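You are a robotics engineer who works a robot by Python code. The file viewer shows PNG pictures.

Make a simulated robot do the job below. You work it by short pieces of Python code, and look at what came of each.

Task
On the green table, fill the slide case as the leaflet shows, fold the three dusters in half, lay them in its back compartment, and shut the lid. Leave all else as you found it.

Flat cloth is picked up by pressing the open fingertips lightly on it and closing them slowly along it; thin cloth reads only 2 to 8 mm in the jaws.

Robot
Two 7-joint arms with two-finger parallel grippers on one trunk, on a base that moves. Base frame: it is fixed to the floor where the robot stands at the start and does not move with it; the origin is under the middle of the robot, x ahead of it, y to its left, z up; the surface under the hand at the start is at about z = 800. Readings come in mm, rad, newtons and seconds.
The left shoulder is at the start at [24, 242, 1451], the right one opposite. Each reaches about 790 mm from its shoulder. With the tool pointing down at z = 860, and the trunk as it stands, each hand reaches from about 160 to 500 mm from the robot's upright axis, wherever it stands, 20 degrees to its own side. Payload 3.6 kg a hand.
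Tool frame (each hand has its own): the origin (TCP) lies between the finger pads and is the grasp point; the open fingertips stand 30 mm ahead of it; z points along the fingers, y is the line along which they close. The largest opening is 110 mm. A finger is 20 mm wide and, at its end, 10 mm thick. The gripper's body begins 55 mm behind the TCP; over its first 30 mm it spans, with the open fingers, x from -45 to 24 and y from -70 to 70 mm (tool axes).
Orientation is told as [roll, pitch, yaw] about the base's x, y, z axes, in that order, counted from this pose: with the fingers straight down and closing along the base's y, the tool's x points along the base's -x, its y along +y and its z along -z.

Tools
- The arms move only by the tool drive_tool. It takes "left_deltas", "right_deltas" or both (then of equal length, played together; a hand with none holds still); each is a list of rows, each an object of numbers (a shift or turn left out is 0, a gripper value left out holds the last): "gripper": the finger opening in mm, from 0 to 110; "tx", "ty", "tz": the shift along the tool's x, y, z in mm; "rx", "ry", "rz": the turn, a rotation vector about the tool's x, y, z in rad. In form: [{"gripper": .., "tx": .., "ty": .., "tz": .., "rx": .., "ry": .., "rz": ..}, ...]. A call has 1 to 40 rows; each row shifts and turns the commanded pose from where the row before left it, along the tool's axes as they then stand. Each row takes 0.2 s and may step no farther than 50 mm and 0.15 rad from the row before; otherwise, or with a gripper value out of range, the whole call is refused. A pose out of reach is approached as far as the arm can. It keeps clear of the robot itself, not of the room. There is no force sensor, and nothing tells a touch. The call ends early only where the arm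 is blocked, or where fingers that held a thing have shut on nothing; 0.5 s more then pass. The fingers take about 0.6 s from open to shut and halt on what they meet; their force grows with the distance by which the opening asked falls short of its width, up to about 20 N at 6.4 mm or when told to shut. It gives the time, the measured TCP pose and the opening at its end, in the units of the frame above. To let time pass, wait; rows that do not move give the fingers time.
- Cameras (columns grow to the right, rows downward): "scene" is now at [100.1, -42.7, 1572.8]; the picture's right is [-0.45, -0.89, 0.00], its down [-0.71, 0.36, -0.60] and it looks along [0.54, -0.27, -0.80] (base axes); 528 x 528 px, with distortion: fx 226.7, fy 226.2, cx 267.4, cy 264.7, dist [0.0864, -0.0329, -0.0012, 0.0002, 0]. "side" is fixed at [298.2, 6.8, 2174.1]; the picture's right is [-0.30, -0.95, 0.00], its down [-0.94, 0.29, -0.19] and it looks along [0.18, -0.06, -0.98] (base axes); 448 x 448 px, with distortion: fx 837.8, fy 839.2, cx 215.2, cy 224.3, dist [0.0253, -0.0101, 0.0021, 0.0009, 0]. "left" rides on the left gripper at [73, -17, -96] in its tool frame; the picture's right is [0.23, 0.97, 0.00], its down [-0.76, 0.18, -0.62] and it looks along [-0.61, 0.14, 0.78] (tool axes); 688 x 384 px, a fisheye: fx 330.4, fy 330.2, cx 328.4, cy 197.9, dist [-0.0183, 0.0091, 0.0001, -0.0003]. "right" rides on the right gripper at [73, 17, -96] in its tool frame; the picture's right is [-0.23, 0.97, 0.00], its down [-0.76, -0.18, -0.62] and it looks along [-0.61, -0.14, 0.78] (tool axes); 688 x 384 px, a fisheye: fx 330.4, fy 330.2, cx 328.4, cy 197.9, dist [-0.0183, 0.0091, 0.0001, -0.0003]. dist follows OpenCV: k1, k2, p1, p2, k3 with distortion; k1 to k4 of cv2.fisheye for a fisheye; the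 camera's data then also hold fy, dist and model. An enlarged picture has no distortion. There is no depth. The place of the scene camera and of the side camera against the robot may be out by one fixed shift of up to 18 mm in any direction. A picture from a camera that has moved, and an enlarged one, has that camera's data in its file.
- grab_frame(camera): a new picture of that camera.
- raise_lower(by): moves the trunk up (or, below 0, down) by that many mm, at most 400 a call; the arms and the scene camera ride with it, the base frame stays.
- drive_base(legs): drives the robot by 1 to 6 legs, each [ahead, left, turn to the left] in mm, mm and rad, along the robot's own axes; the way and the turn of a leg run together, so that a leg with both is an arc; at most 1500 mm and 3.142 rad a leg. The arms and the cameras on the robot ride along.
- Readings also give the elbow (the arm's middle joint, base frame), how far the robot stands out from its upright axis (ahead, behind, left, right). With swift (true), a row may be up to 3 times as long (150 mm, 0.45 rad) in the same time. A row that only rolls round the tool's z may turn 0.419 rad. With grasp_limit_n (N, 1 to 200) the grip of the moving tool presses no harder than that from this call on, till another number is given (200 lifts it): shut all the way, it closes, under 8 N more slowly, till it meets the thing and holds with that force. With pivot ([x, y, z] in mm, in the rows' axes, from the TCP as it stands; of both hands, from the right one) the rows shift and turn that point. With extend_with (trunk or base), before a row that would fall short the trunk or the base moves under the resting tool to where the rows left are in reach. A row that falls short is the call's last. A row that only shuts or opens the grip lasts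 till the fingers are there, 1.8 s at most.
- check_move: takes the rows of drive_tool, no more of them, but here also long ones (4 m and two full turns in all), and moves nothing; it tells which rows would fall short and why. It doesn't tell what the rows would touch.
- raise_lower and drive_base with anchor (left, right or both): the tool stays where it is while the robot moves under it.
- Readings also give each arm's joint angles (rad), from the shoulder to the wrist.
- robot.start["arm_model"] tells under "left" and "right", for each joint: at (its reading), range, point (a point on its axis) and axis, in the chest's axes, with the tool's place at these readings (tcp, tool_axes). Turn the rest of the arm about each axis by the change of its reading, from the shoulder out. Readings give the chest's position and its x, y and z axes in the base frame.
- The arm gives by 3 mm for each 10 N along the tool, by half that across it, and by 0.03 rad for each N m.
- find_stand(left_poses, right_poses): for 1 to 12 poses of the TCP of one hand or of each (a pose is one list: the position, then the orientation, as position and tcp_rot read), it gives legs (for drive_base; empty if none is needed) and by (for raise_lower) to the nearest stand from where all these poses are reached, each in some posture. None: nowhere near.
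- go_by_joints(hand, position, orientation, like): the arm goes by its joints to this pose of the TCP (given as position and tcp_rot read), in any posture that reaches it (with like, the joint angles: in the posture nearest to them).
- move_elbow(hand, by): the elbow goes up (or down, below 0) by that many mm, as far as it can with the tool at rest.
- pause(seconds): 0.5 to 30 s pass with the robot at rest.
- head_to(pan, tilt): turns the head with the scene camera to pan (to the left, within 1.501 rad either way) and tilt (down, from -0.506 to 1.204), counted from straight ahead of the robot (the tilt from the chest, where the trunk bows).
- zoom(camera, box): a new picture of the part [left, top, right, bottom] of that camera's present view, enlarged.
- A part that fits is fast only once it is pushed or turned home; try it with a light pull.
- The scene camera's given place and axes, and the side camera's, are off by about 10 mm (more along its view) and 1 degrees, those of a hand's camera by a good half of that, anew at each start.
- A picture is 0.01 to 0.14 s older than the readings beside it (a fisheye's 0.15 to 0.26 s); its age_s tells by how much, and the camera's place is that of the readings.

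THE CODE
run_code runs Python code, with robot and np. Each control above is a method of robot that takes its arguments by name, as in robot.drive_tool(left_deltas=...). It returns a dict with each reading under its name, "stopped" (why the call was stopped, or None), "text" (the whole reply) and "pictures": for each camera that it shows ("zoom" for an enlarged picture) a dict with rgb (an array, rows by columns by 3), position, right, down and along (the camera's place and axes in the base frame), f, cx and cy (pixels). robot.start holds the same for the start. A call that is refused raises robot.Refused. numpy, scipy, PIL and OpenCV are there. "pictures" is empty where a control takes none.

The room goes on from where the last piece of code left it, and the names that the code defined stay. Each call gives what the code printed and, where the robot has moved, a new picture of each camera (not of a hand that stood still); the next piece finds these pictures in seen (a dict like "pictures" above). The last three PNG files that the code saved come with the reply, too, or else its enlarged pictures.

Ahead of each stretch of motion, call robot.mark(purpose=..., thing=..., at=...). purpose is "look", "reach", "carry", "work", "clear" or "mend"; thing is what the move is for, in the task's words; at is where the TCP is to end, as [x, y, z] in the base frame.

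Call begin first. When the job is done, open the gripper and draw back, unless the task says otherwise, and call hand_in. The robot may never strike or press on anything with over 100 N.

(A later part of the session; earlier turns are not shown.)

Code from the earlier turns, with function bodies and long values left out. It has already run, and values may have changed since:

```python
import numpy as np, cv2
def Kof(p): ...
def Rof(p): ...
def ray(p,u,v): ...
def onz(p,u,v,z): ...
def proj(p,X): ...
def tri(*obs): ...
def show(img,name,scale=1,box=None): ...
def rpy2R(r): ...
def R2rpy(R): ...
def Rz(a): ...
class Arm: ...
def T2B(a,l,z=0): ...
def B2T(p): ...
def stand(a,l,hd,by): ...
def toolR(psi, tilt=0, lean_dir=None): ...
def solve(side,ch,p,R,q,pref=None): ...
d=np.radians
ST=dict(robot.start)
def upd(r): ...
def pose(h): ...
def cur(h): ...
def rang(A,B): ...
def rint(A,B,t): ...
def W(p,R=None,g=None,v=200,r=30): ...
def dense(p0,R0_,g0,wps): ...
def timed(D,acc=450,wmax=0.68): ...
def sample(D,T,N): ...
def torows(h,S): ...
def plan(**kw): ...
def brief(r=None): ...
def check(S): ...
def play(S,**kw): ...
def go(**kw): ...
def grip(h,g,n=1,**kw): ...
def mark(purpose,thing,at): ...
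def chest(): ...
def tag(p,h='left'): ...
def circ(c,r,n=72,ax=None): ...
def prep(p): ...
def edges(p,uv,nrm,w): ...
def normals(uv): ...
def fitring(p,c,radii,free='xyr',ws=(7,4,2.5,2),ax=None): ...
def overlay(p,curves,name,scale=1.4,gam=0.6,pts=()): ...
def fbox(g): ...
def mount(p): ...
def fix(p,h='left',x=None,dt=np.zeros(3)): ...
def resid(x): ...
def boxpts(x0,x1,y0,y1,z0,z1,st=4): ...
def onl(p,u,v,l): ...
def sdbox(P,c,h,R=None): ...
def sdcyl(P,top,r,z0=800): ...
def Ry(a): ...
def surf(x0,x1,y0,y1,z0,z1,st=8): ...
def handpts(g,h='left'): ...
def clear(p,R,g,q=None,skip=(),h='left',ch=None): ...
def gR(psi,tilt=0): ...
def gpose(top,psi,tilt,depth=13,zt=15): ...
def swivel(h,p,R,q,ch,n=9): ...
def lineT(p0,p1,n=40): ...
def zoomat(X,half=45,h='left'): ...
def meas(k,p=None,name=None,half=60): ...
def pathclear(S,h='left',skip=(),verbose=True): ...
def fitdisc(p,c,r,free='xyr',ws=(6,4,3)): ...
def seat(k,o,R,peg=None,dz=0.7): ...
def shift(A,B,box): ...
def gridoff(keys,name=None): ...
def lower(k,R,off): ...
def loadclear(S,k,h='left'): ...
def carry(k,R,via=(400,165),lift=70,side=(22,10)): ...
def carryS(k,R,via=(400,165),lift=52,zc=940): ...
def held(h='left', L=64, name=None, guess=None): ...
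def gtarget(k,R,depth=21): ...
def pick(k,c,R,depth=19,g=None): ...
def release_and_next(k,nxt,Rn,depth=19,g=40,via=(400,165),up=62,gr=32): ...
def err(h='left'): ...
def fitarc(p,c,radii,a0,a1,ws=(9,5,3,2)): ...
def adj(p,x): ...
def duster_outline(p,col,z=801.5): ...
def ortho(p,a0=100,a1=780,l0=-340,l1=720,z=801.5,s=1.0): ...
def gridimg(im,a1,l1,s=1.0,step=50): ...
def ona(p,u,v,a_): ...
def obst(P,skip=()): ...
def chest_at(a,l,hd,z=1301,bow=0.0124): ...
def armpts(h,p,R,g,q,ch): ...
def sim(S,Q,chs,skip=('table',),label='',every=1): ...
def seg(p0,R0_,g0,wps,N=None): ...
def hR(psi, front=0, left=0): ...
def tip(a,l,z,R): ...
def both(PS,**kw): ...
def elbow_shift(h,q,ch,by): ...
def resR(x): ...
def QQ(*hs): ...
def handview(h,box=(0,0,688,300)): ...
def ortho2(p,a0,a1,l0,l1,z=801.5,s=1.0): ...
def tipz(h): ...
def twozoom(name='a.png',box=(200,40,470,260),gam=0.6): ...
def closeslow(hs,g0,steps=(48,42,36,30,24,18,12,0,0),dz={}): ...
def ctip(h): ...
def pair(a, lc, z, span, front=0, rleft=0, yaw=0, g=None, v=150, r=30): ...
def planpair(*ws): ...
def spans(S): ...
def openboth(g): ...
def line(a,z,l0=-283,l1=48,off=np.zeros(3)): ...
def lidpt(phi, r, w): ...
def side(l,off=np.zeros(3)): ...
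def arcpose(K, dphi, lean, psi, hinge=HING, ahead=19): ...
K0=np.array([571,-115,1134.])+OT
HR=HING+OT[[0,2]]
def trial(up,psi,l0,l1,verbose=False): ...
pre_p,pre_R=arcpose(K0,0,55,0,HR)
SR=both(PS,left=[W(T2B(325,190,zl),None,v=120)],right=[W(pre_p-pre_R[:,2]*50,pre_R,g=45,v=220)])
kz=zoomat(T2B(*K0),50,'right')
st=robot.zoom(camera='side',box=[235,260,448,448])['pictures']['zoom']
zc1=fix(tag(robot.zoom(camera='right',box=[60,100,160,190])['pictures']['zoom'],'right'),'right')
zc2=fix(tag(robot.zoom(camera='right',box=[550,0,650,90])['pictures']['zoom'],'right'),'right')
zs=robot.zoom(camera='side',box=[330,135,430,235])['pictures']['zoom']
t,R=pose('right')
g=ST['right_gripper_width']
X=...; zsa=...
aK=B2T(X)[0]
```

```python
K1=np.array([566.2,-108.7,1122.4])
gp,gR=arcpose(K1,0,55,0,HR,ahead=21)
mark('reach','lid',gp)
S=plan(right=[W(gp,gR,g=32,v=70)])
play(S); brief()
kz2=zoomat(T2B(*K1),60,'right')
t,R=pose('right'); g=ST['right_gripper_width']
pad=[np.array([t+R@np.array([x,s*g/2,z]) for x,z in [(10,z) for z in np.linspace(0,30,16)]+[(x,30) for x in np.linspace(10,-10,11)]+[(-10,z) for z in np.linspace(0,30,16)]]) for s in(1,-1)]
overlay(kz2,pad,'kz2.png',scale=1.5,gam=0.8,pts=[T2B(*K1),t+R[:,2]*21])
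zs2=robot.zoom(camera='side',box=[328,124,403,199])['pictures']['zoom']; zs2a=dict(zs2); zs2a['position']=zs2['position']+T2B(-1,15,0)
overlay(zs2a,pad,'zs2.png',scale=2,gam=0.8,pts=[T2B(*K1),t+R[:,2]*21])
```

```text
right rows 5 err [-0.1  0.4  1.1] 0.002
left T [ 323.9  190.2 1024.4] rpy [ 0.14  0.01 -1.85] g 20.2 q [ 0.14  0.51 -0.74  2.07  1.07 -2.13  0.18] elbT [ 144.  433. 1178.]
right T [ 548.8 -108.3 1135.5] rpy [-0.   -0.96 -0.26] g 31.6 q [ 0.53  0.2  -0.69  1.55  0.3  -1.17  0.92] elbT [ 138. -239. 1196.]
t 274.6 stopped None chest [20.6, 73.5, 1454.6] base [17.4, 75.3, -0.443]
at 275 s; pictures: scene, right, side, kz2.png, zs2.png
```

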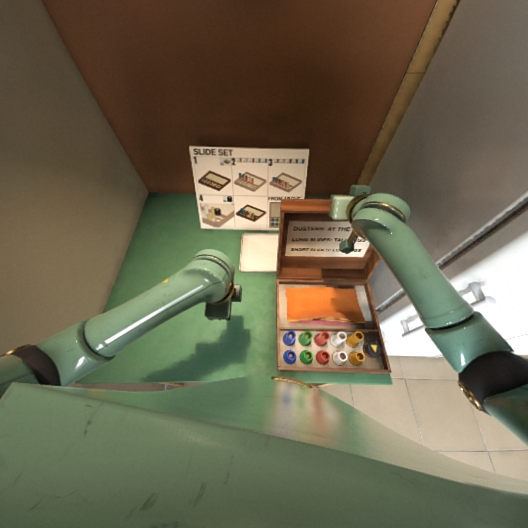

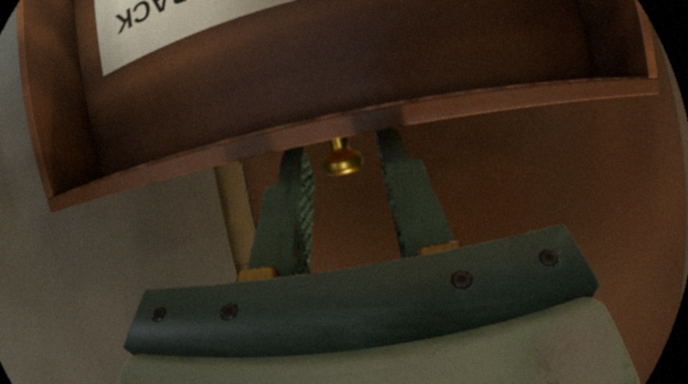

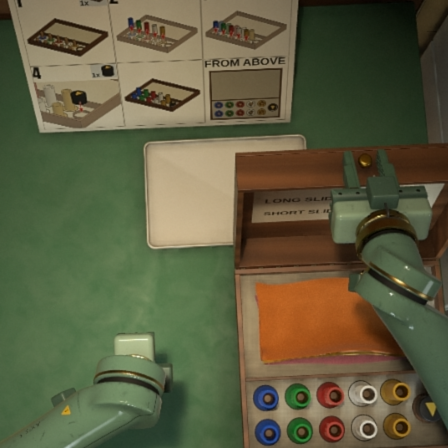

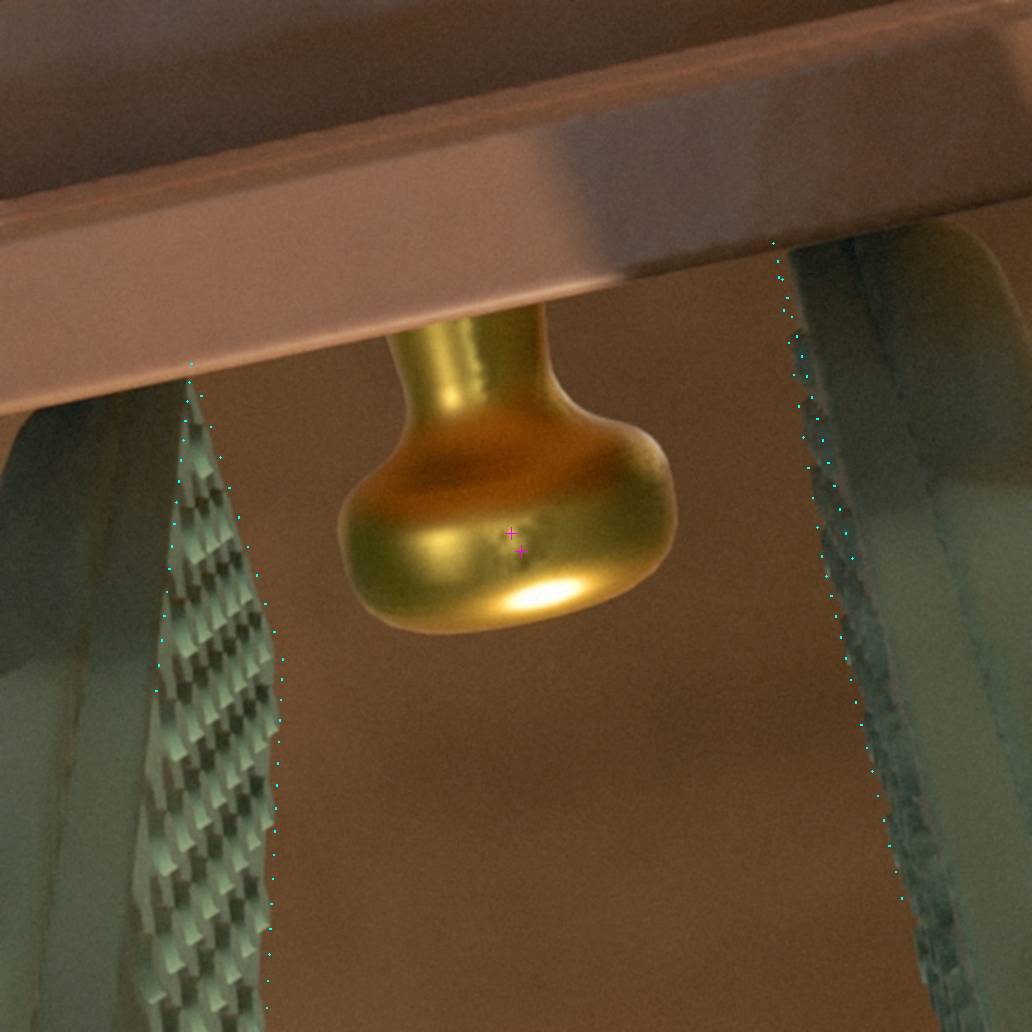

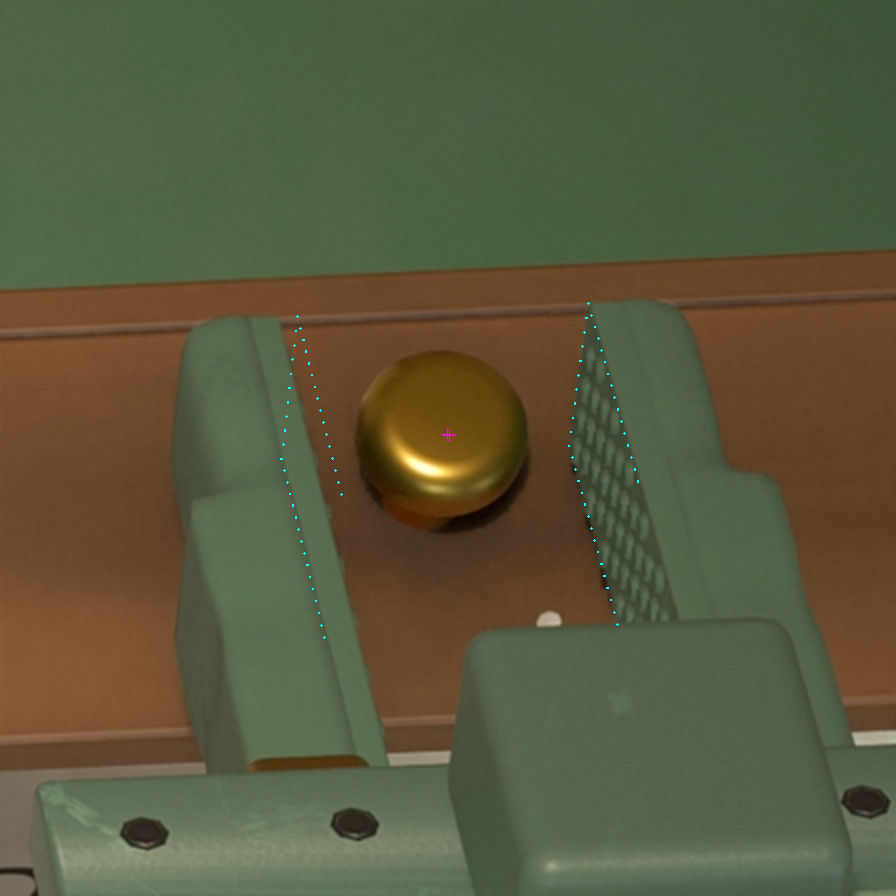

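```python
grip('right',0,grasp_limit_n=200)
gw=ST['right_gripper_width']
assert 12<gw<22, gw
def lean(deg): return 55-45*deg/102.4
def arcws(d0,d1,v,K=K1,hinge=HR,n=14): return [W(*arcpose(K,d(x),lean(x),0,hinge,ahead=21),v=v,r=0) for x in np.linspace(d0,d1,n)[1:]]
endp=arcpose(K1,d(102.4),lean(102.4),0,HR,ahead=21)[0]
mark('work','lid',endp)
S=plan(right=arcws(0,48,110))
play(S); brief()
def knobview(name):
    t,R=pose('right'); g=ST['right_gripper_width']; z=zoomat(t+R[:,2]*21,60,'right')
    pad=[np.array([t+R@np.array([x,s*g/2,zz]) for x,zz in [(10,zz) for zz in np.linspace(0,30,16)]+[(x,30) for x in np.linspace(10,-10,11)]+[(-10,zz) for zz in np.linspace(0,30,16)]]) for s in(1,-1)]
    overlay(z,pad,name,scale=1.3,gam=0.7,pts=[t+R[:,2]*21]); return z
kz3=knobview('kz3.png')
```

```text
grip right 17.6 None
right rows 13 err [ 0.6 -0.3  0.6] 0.006
left T [ 324.1  190.4 1024.4] rpy [ 0.14  0.01 -1.85] g 20.2 q [ 0.14  0.51 -0.74  2.07  1.07 -2.12  0.18] elbT [ 144.  433. 1178.]
right T [ 305.7 -108.8 1111.9] rpy [ 0.01 -0.59 -0.27] g 17.6 q [-0.02  0.33 -0.6   2.32  0.59 -1.91  1.13] elbT [ -25. -252. 1154.]
t 278.3 stopped None chest [20.8, 73.5, 1455.0] base [17.4, 75.4, -0.443]
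at 278 s; pictures: scene, right, side, kz3.png
```

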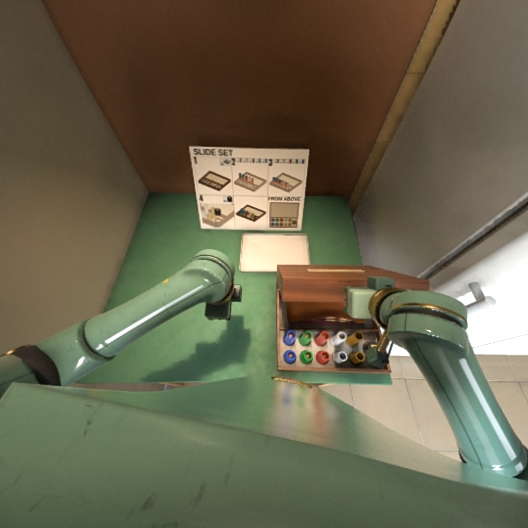

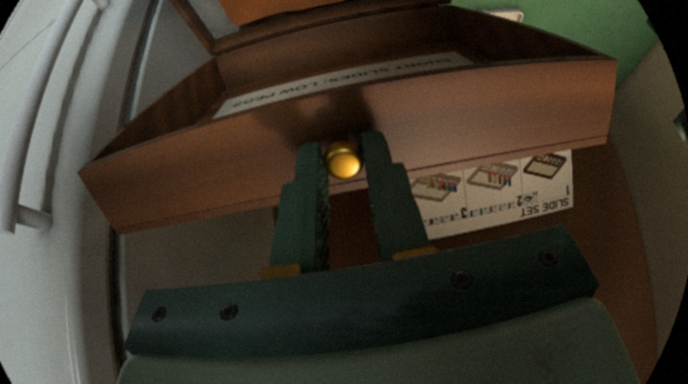

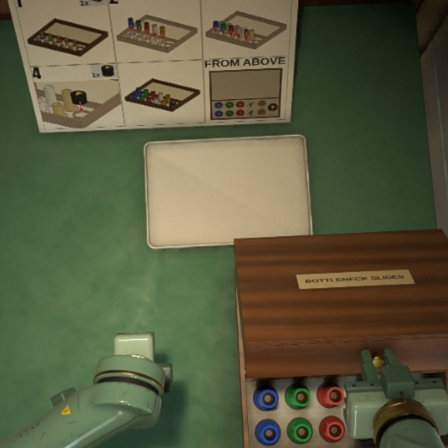

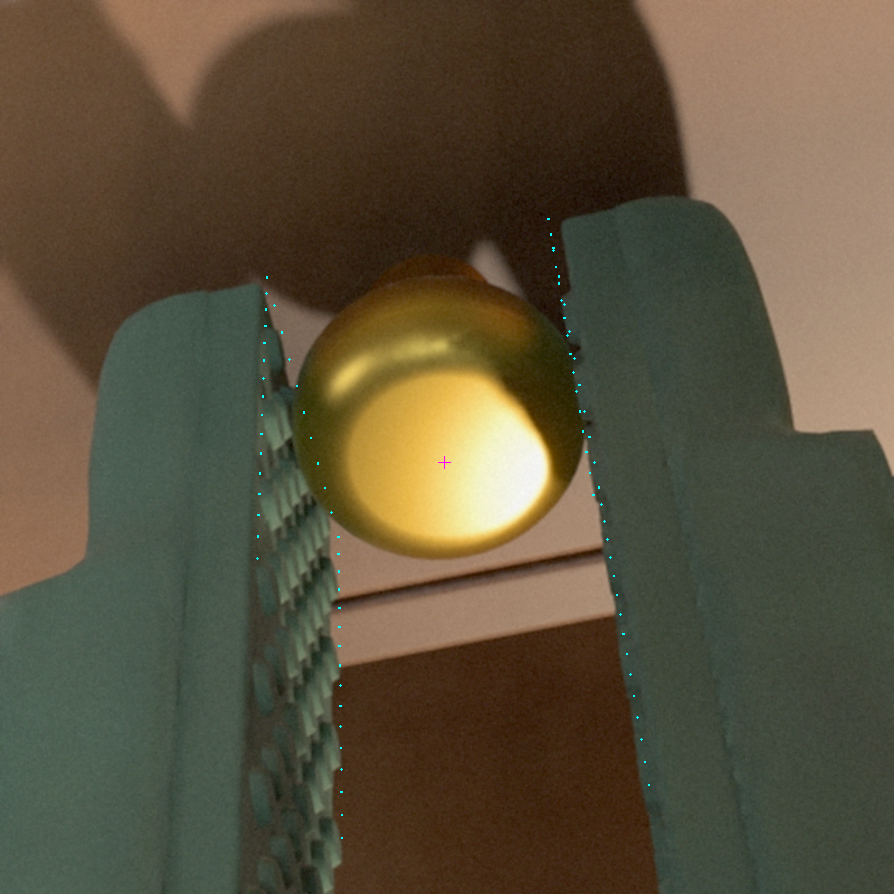

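```python
zs3=robot.zoom(camera='side',box=[340,325,415,400])['pictures']['zoom']; zs3a=dict(zs3); zs3a['position']=zs3['position']+T2B(-1,15,0)
t,R=pose('right'); g=ST['right_gripper_width']
pad=[np.array([t+R@np.array([x,s*g/2,z]) for x,z in [(10,z) for z in np.linspace(0,30,16)]+[(x,30) for x in np.linspace(10,-10,11)]+[(-10,z) for z in np.linspace(0,30,16)]]) for s in(1,-1)]
overlay(zs3a,pad,'zs3.png',scale=2,gam=0.8,pts=[t+R[:,2]*21])
o,dd=ray(kz3,438/1.3,417/1.3); o_=R.T@(o-t); d_=R.T@dd
for zz in (20,22,24,26,28): print(zz,(o_+d_*(zz-o_[2])/d_[2]).round(1))
st2=robot.zoom(camera='side',box=[235,260,448,448])['pictures']['zoom']
def pc(A,B,box):
    a=cv2.cvtColor(A[box[1]:box[3],box[0]:box[2]],cv2.COLOR_RGB2GRAY).astype('float32'); b=cv2.cvtColor(B[box[1]:box[3],box[0]:box[2]],cv2.COLOR_RGB2GRAY).astype('float32')
    return cv2.phaseCorrelate(a,b,cv2.createHanningWindow(a.shape[::-1],cv2.CV_32F))
print(pc(st['rgb'],st2['rgb'],(10,300,220,447)))
```

```text
20 [ 3.9  0.4 20. ]
22 [ 2.7  0.2 22. ]
24 [ 1.4  0.  24. ]
26 [ 0.2 -0.1 26. ]
28 [-1.1 -0.3 28. ]
((0.024919098709858645, -0.0747165578594462), 0.9492582818019537)
at 278 s; pictures: zs3.png
```

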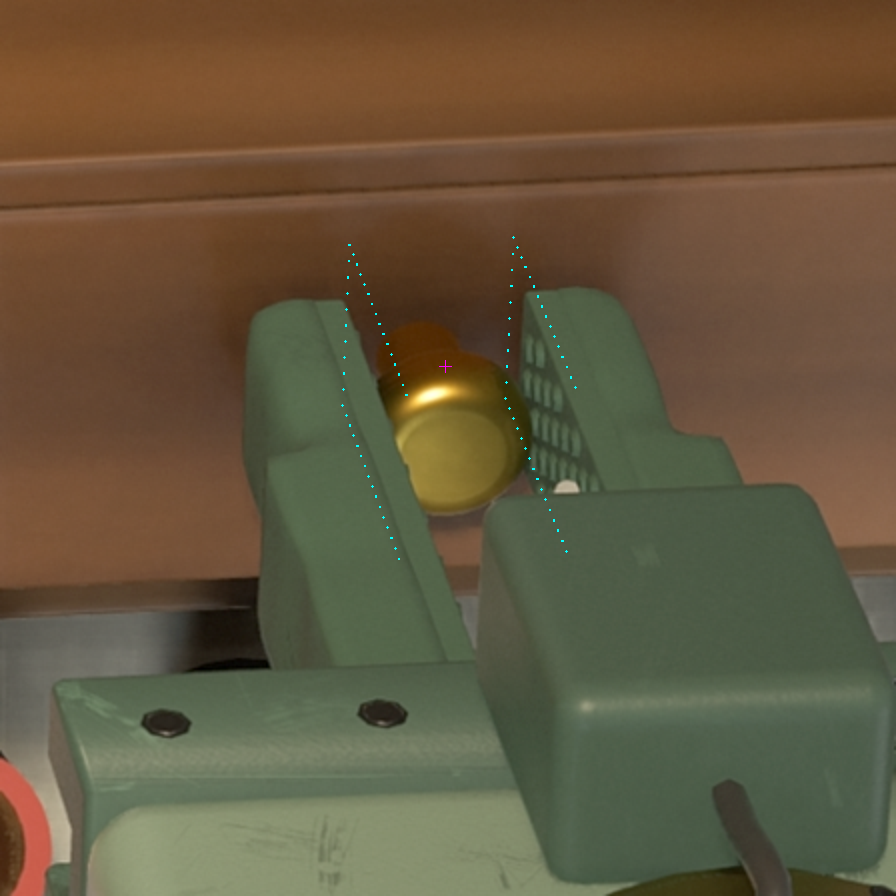

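```python
mark('work','lid',endp)
S=plan(right=arcws(48,100.6,100))
check(S)
play(S); brief()
kz4=knobview('kz4.png')
```

```text
15 rows: every row is in reach
right rows 15 err [ 1.6 -0.1  0.8] 0.003
left T [ 324.5  190.4 1024.2] rpy [ 0.14  0.01 -1.85] g 20.2 q [ 0.14  0.51 -0.74  2.07  1.07 -2.12  0.18] elbT [ 144.  433. 1178.]
right T [ 164.7 -108.4  886.4] rpy [ 0.   -0.19 -0.26] g 17.6 q [-0.23  0.44 -0.77  1.82  0.41 -1.4   1.08] elbT [ -93. -269. 1168.]
t 281.8 stopped None chest [21.5, 73.4, 1454.7] base [17.4, 75.3, -0.443]
at 282 s; pictures: scene, right, side, kz4.png
```

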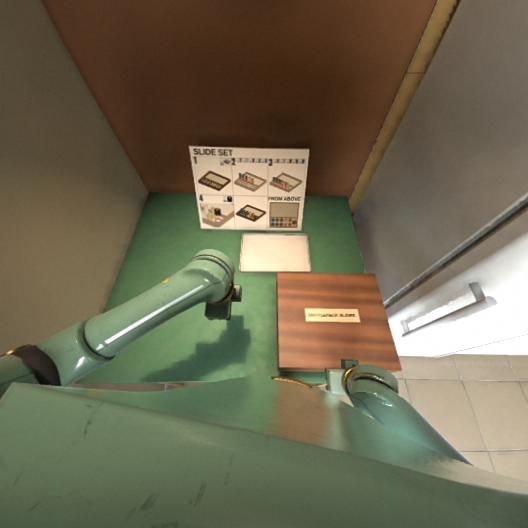

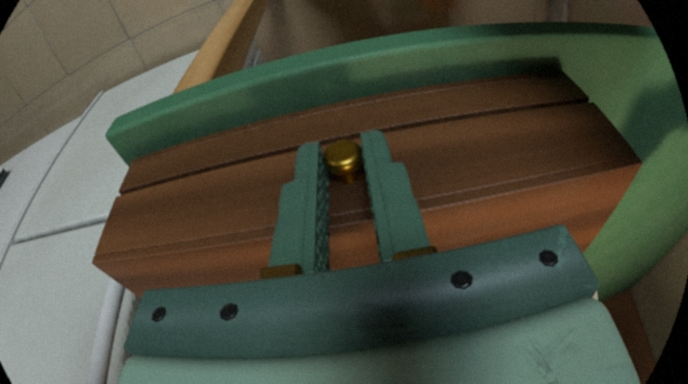

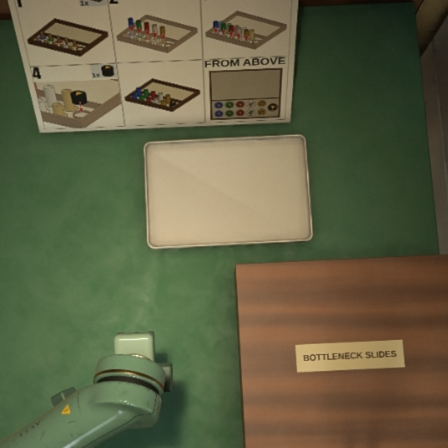

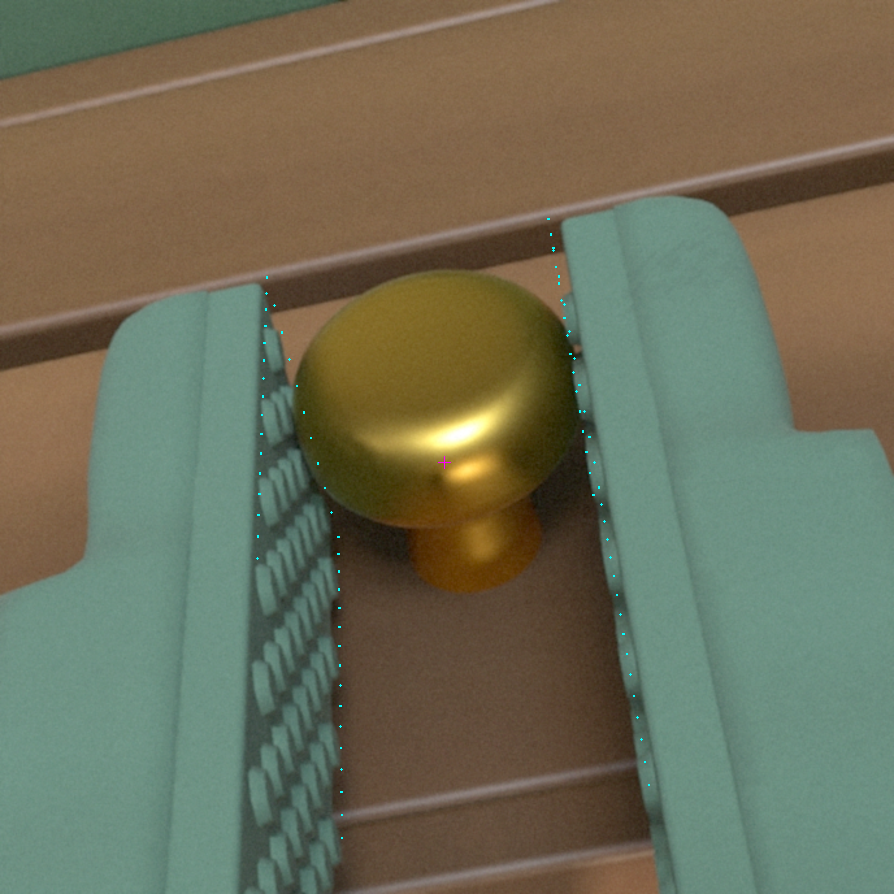

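```python
for nm,uv in dict(rim=(290,271),lidbottom=(295,307),rimR=(800,163),lidbR=(805,200),lidline=(480,793),lidtop=(500,875),floorline=(290,58)).items():
    print(nm,ona(kz4,uv[0]/1.3,uv[1]/1.3,181).round(1))
print(ona(kz4,438/1.3,398/1.3,167).round(1))
```

```text
rim [ 181.  -119.5  829.2]
lidbottom [ 181.  -119.3  833.5]
rimR [181.  -81.1 829.1]
lidbR [181.  -81.5 833.3]
lidline [ 181.  -109.7  881.7]
lidtop [ 181.  -109.1  887.9]
floorline [ 181.  -118.5  801.9]
[ 167.  -108.1  861.8]
at 282 s; pictures: none, as the robot has not moved
```

```python
p_,R_=cur('right')
mark('work','lid',p_+np.array([0,0,-5.]))
S=plan(right=[W(p_+T2B(0,0,-5.2),R_,v=15)])
play(S); brief()
kz5=knobview('kz5.png')
```

```text
right rows 2 err [ 1.3 -0.1  3.2] 0.003
left T [ 324.1  190.4 1024.4] rpy [ 0.14  0.01 -1.85] g 20.2 q [ 0.14  0.51 -0.74  2.07  1.07 -2.12  0.18] elbT [ 144.  433. 1178.]
right T [ 164.4 -108.5  883.6] rpy [ 0.   -0.19 -0.26] g 17.6 q [-0.23  0.44 -0.77  1.81  0.41 -1.39  1.08] elbT [ -92. -269. 1168.]
t 282.3 stopped None chest [20.9, 73.6, 1454.8] base [17.4, 75.3, -0.445]
at 282 s; pictures: scene, side, kz5.png
```

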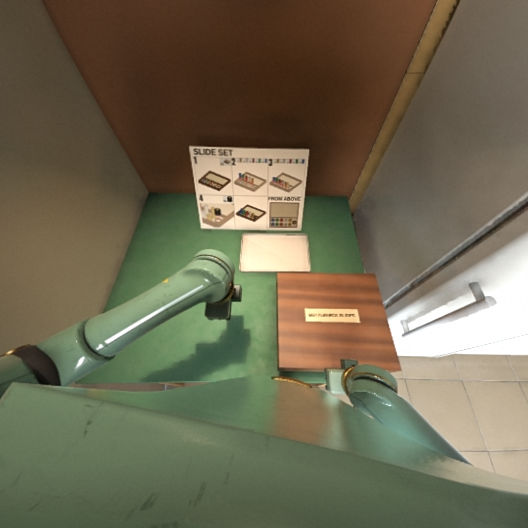

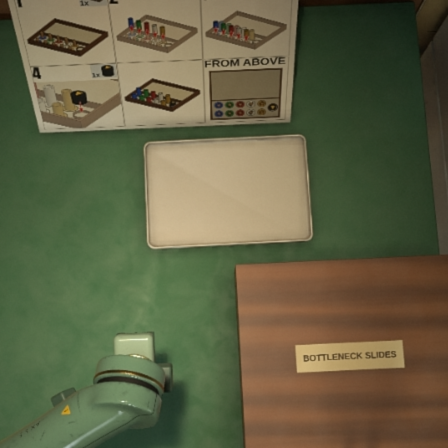

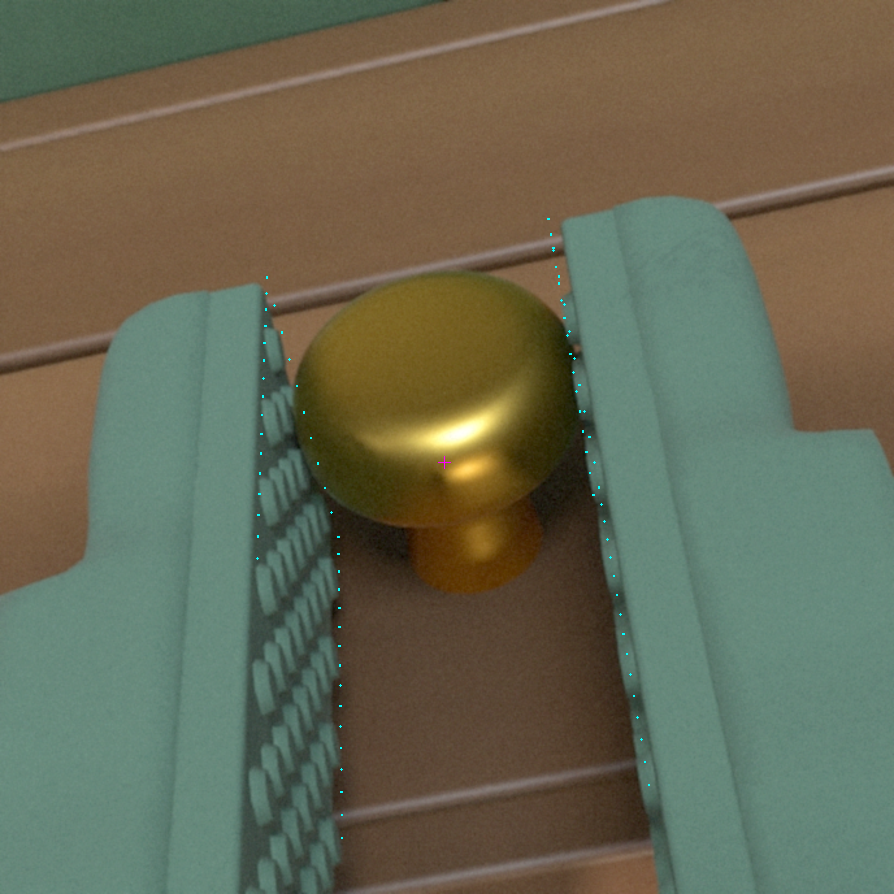

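```python
p_,R_=cur('right')
fin=T2B(175,-150,1010)
mark('clear','lid',fin)
grip('right',45)
S=plan(right=[W(p_-R_[:,2]*65,R_,v=110,r=30),W(fin,R_,v=160)])
sim(S,QQ(),chest(),skip=('lid',)); check(S)
play(S); brief()
fz=robot.zoom(camera='right',box=[100,60,600,260])['pictures']['zoom']
fs=robot.zoom(camera='scene',box=[175,135,425,400])['pictures']['zoom']
```

```text
grip right 45.6 None
 N 7 ikerr 0.0 hands 1000000000 {'r:table': 61, 'r:rim': 35, 'r:slides': 38}
    right [-0.29  0.55 -0.56  2.28  0.77 -1.88  1.17] elb [-107. -301. 1186.]
7 rows: every row is in reach
right rows 7 err [-0.4  0.4  0.8] 0.006
left T [ 323.8  190.5 1024.4] rpy [ 0.14  0.01 -1.85] g 20.2 q [ 0.14  0.51 -0.74  2.07  1.07 -2.13  0.18] elbT [ 144.  433. 1178.]
right T [ 174.5 -149.7 1010.8] rpy [ 0.   -0.19 -0.27] g 45.6 q [-0.28  0.56 -0.57  2.28  0.78 -1.87  1.19] elbT [-105. -307. 1187.]
t 284.9 stopped None chest [20.6, 73.7, 1454.5] base [17.4, 75.4, -0.443]
at 285 s; pictures: scene, right, side, 430_zoom.png, 431_zoom.png
```

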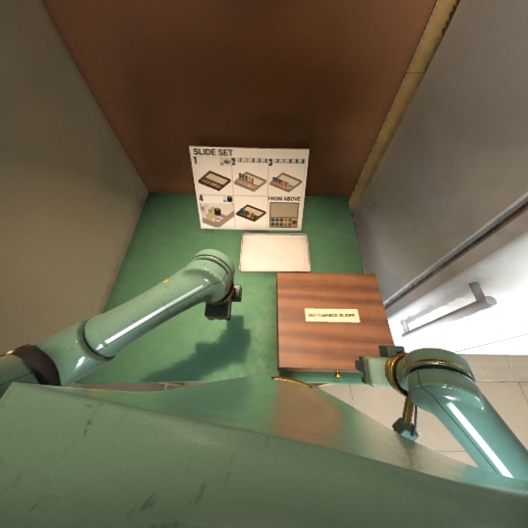

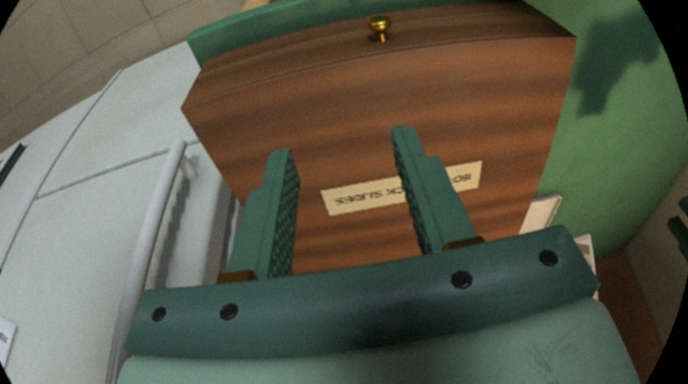

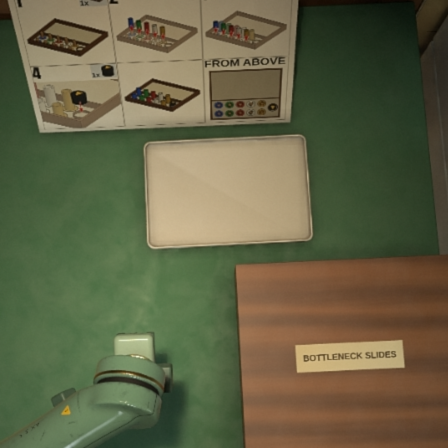

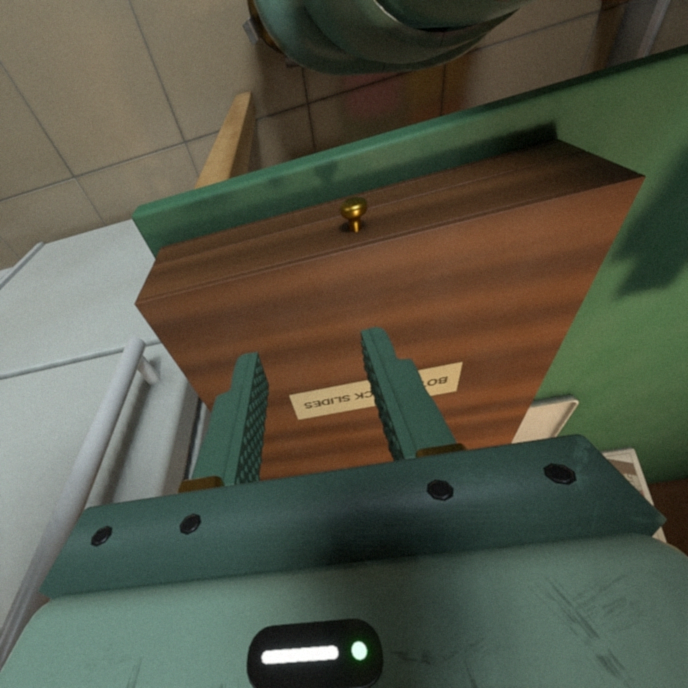

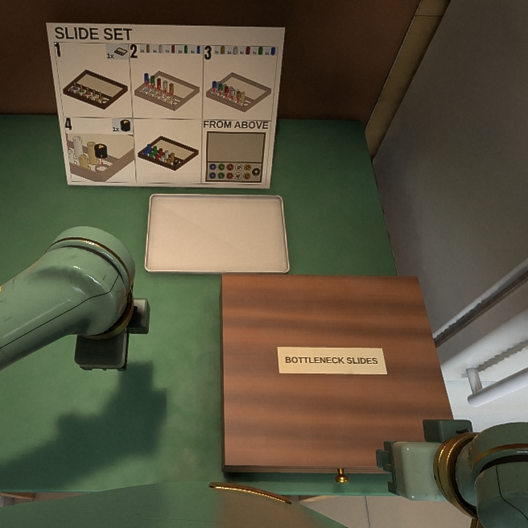

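```python
a=robot.zoom(camera='right',box=[330,0,430,60])['pictures']['zoom']
show(np.clip(255*(a['rgb']/255.)**0.65,0,255),'seam.png',1.2)
s0=robot.start['pictures']['side']['rgb']; s1=robot.grab_frame(camera='side')['pictures']['side']['rgb']
show(np.hstack([s0,s1]),'cmp.png',1.6)
print('leaflet',pc(s0,s1,(40,10,280,120)))
```

```text
leaflet ((-0.013266416231374478, 0.009626645642839549), 0.9872800907823774)
at 285 s; pictures: seam.png, cmp.png
```

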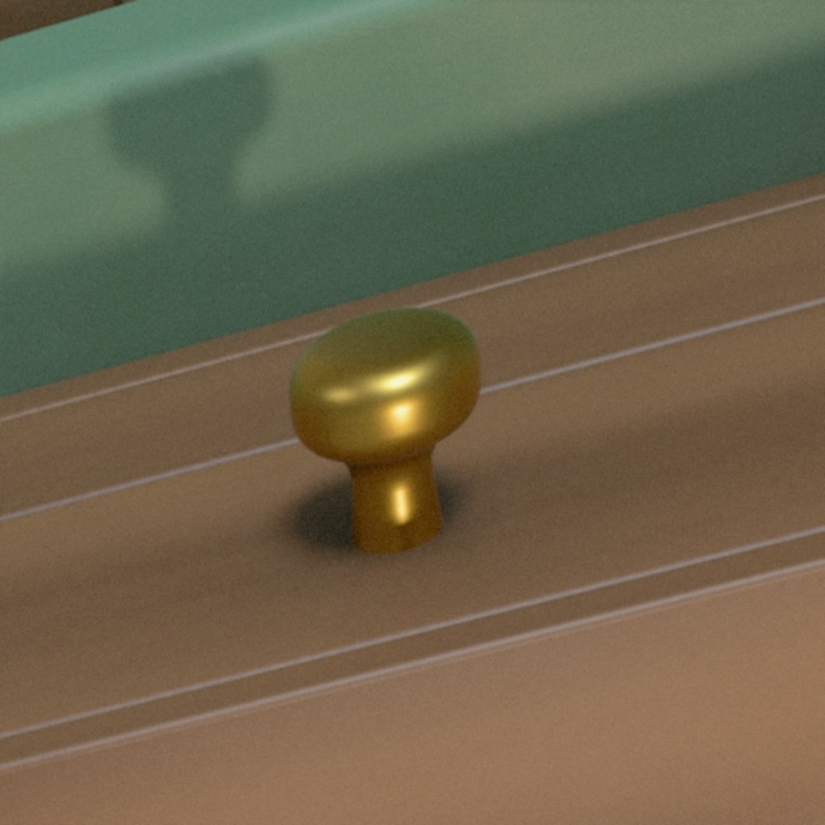

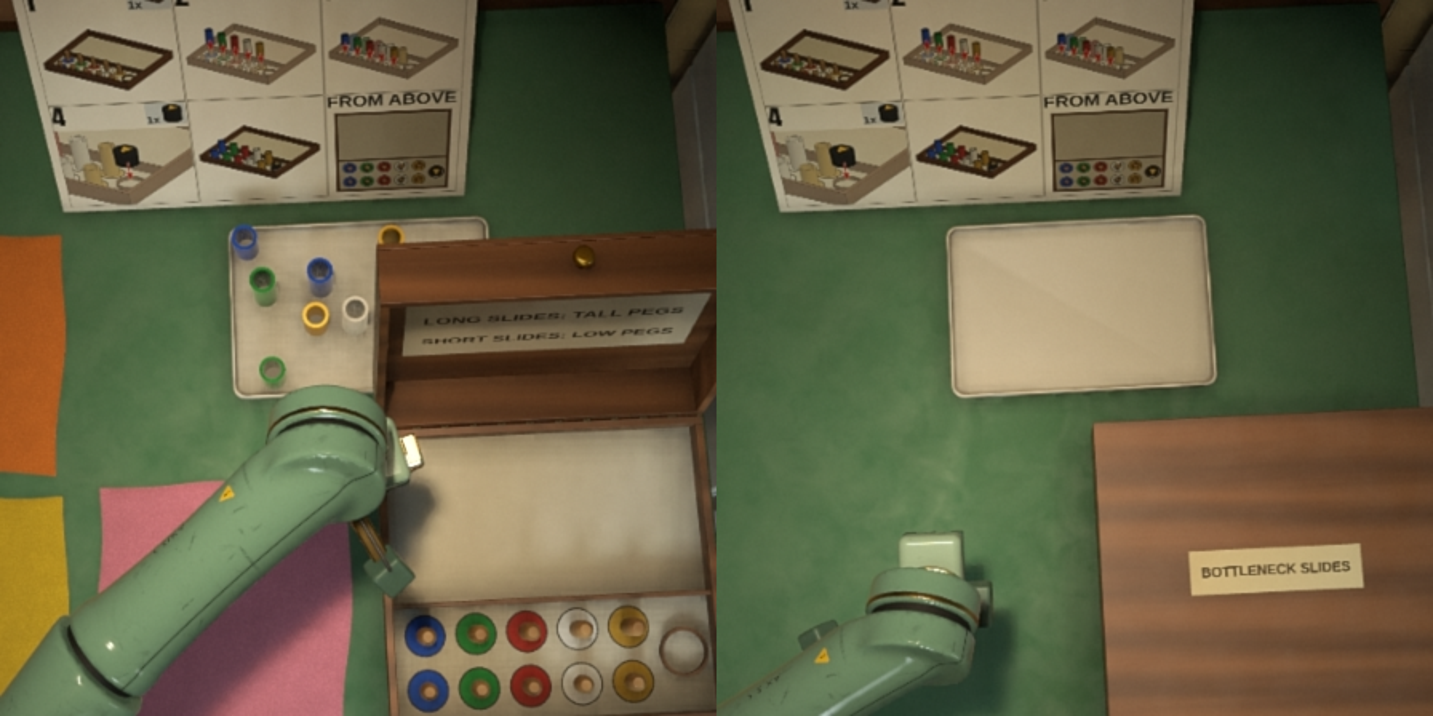

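Request:
hand_in()

```text
Handed in.
```

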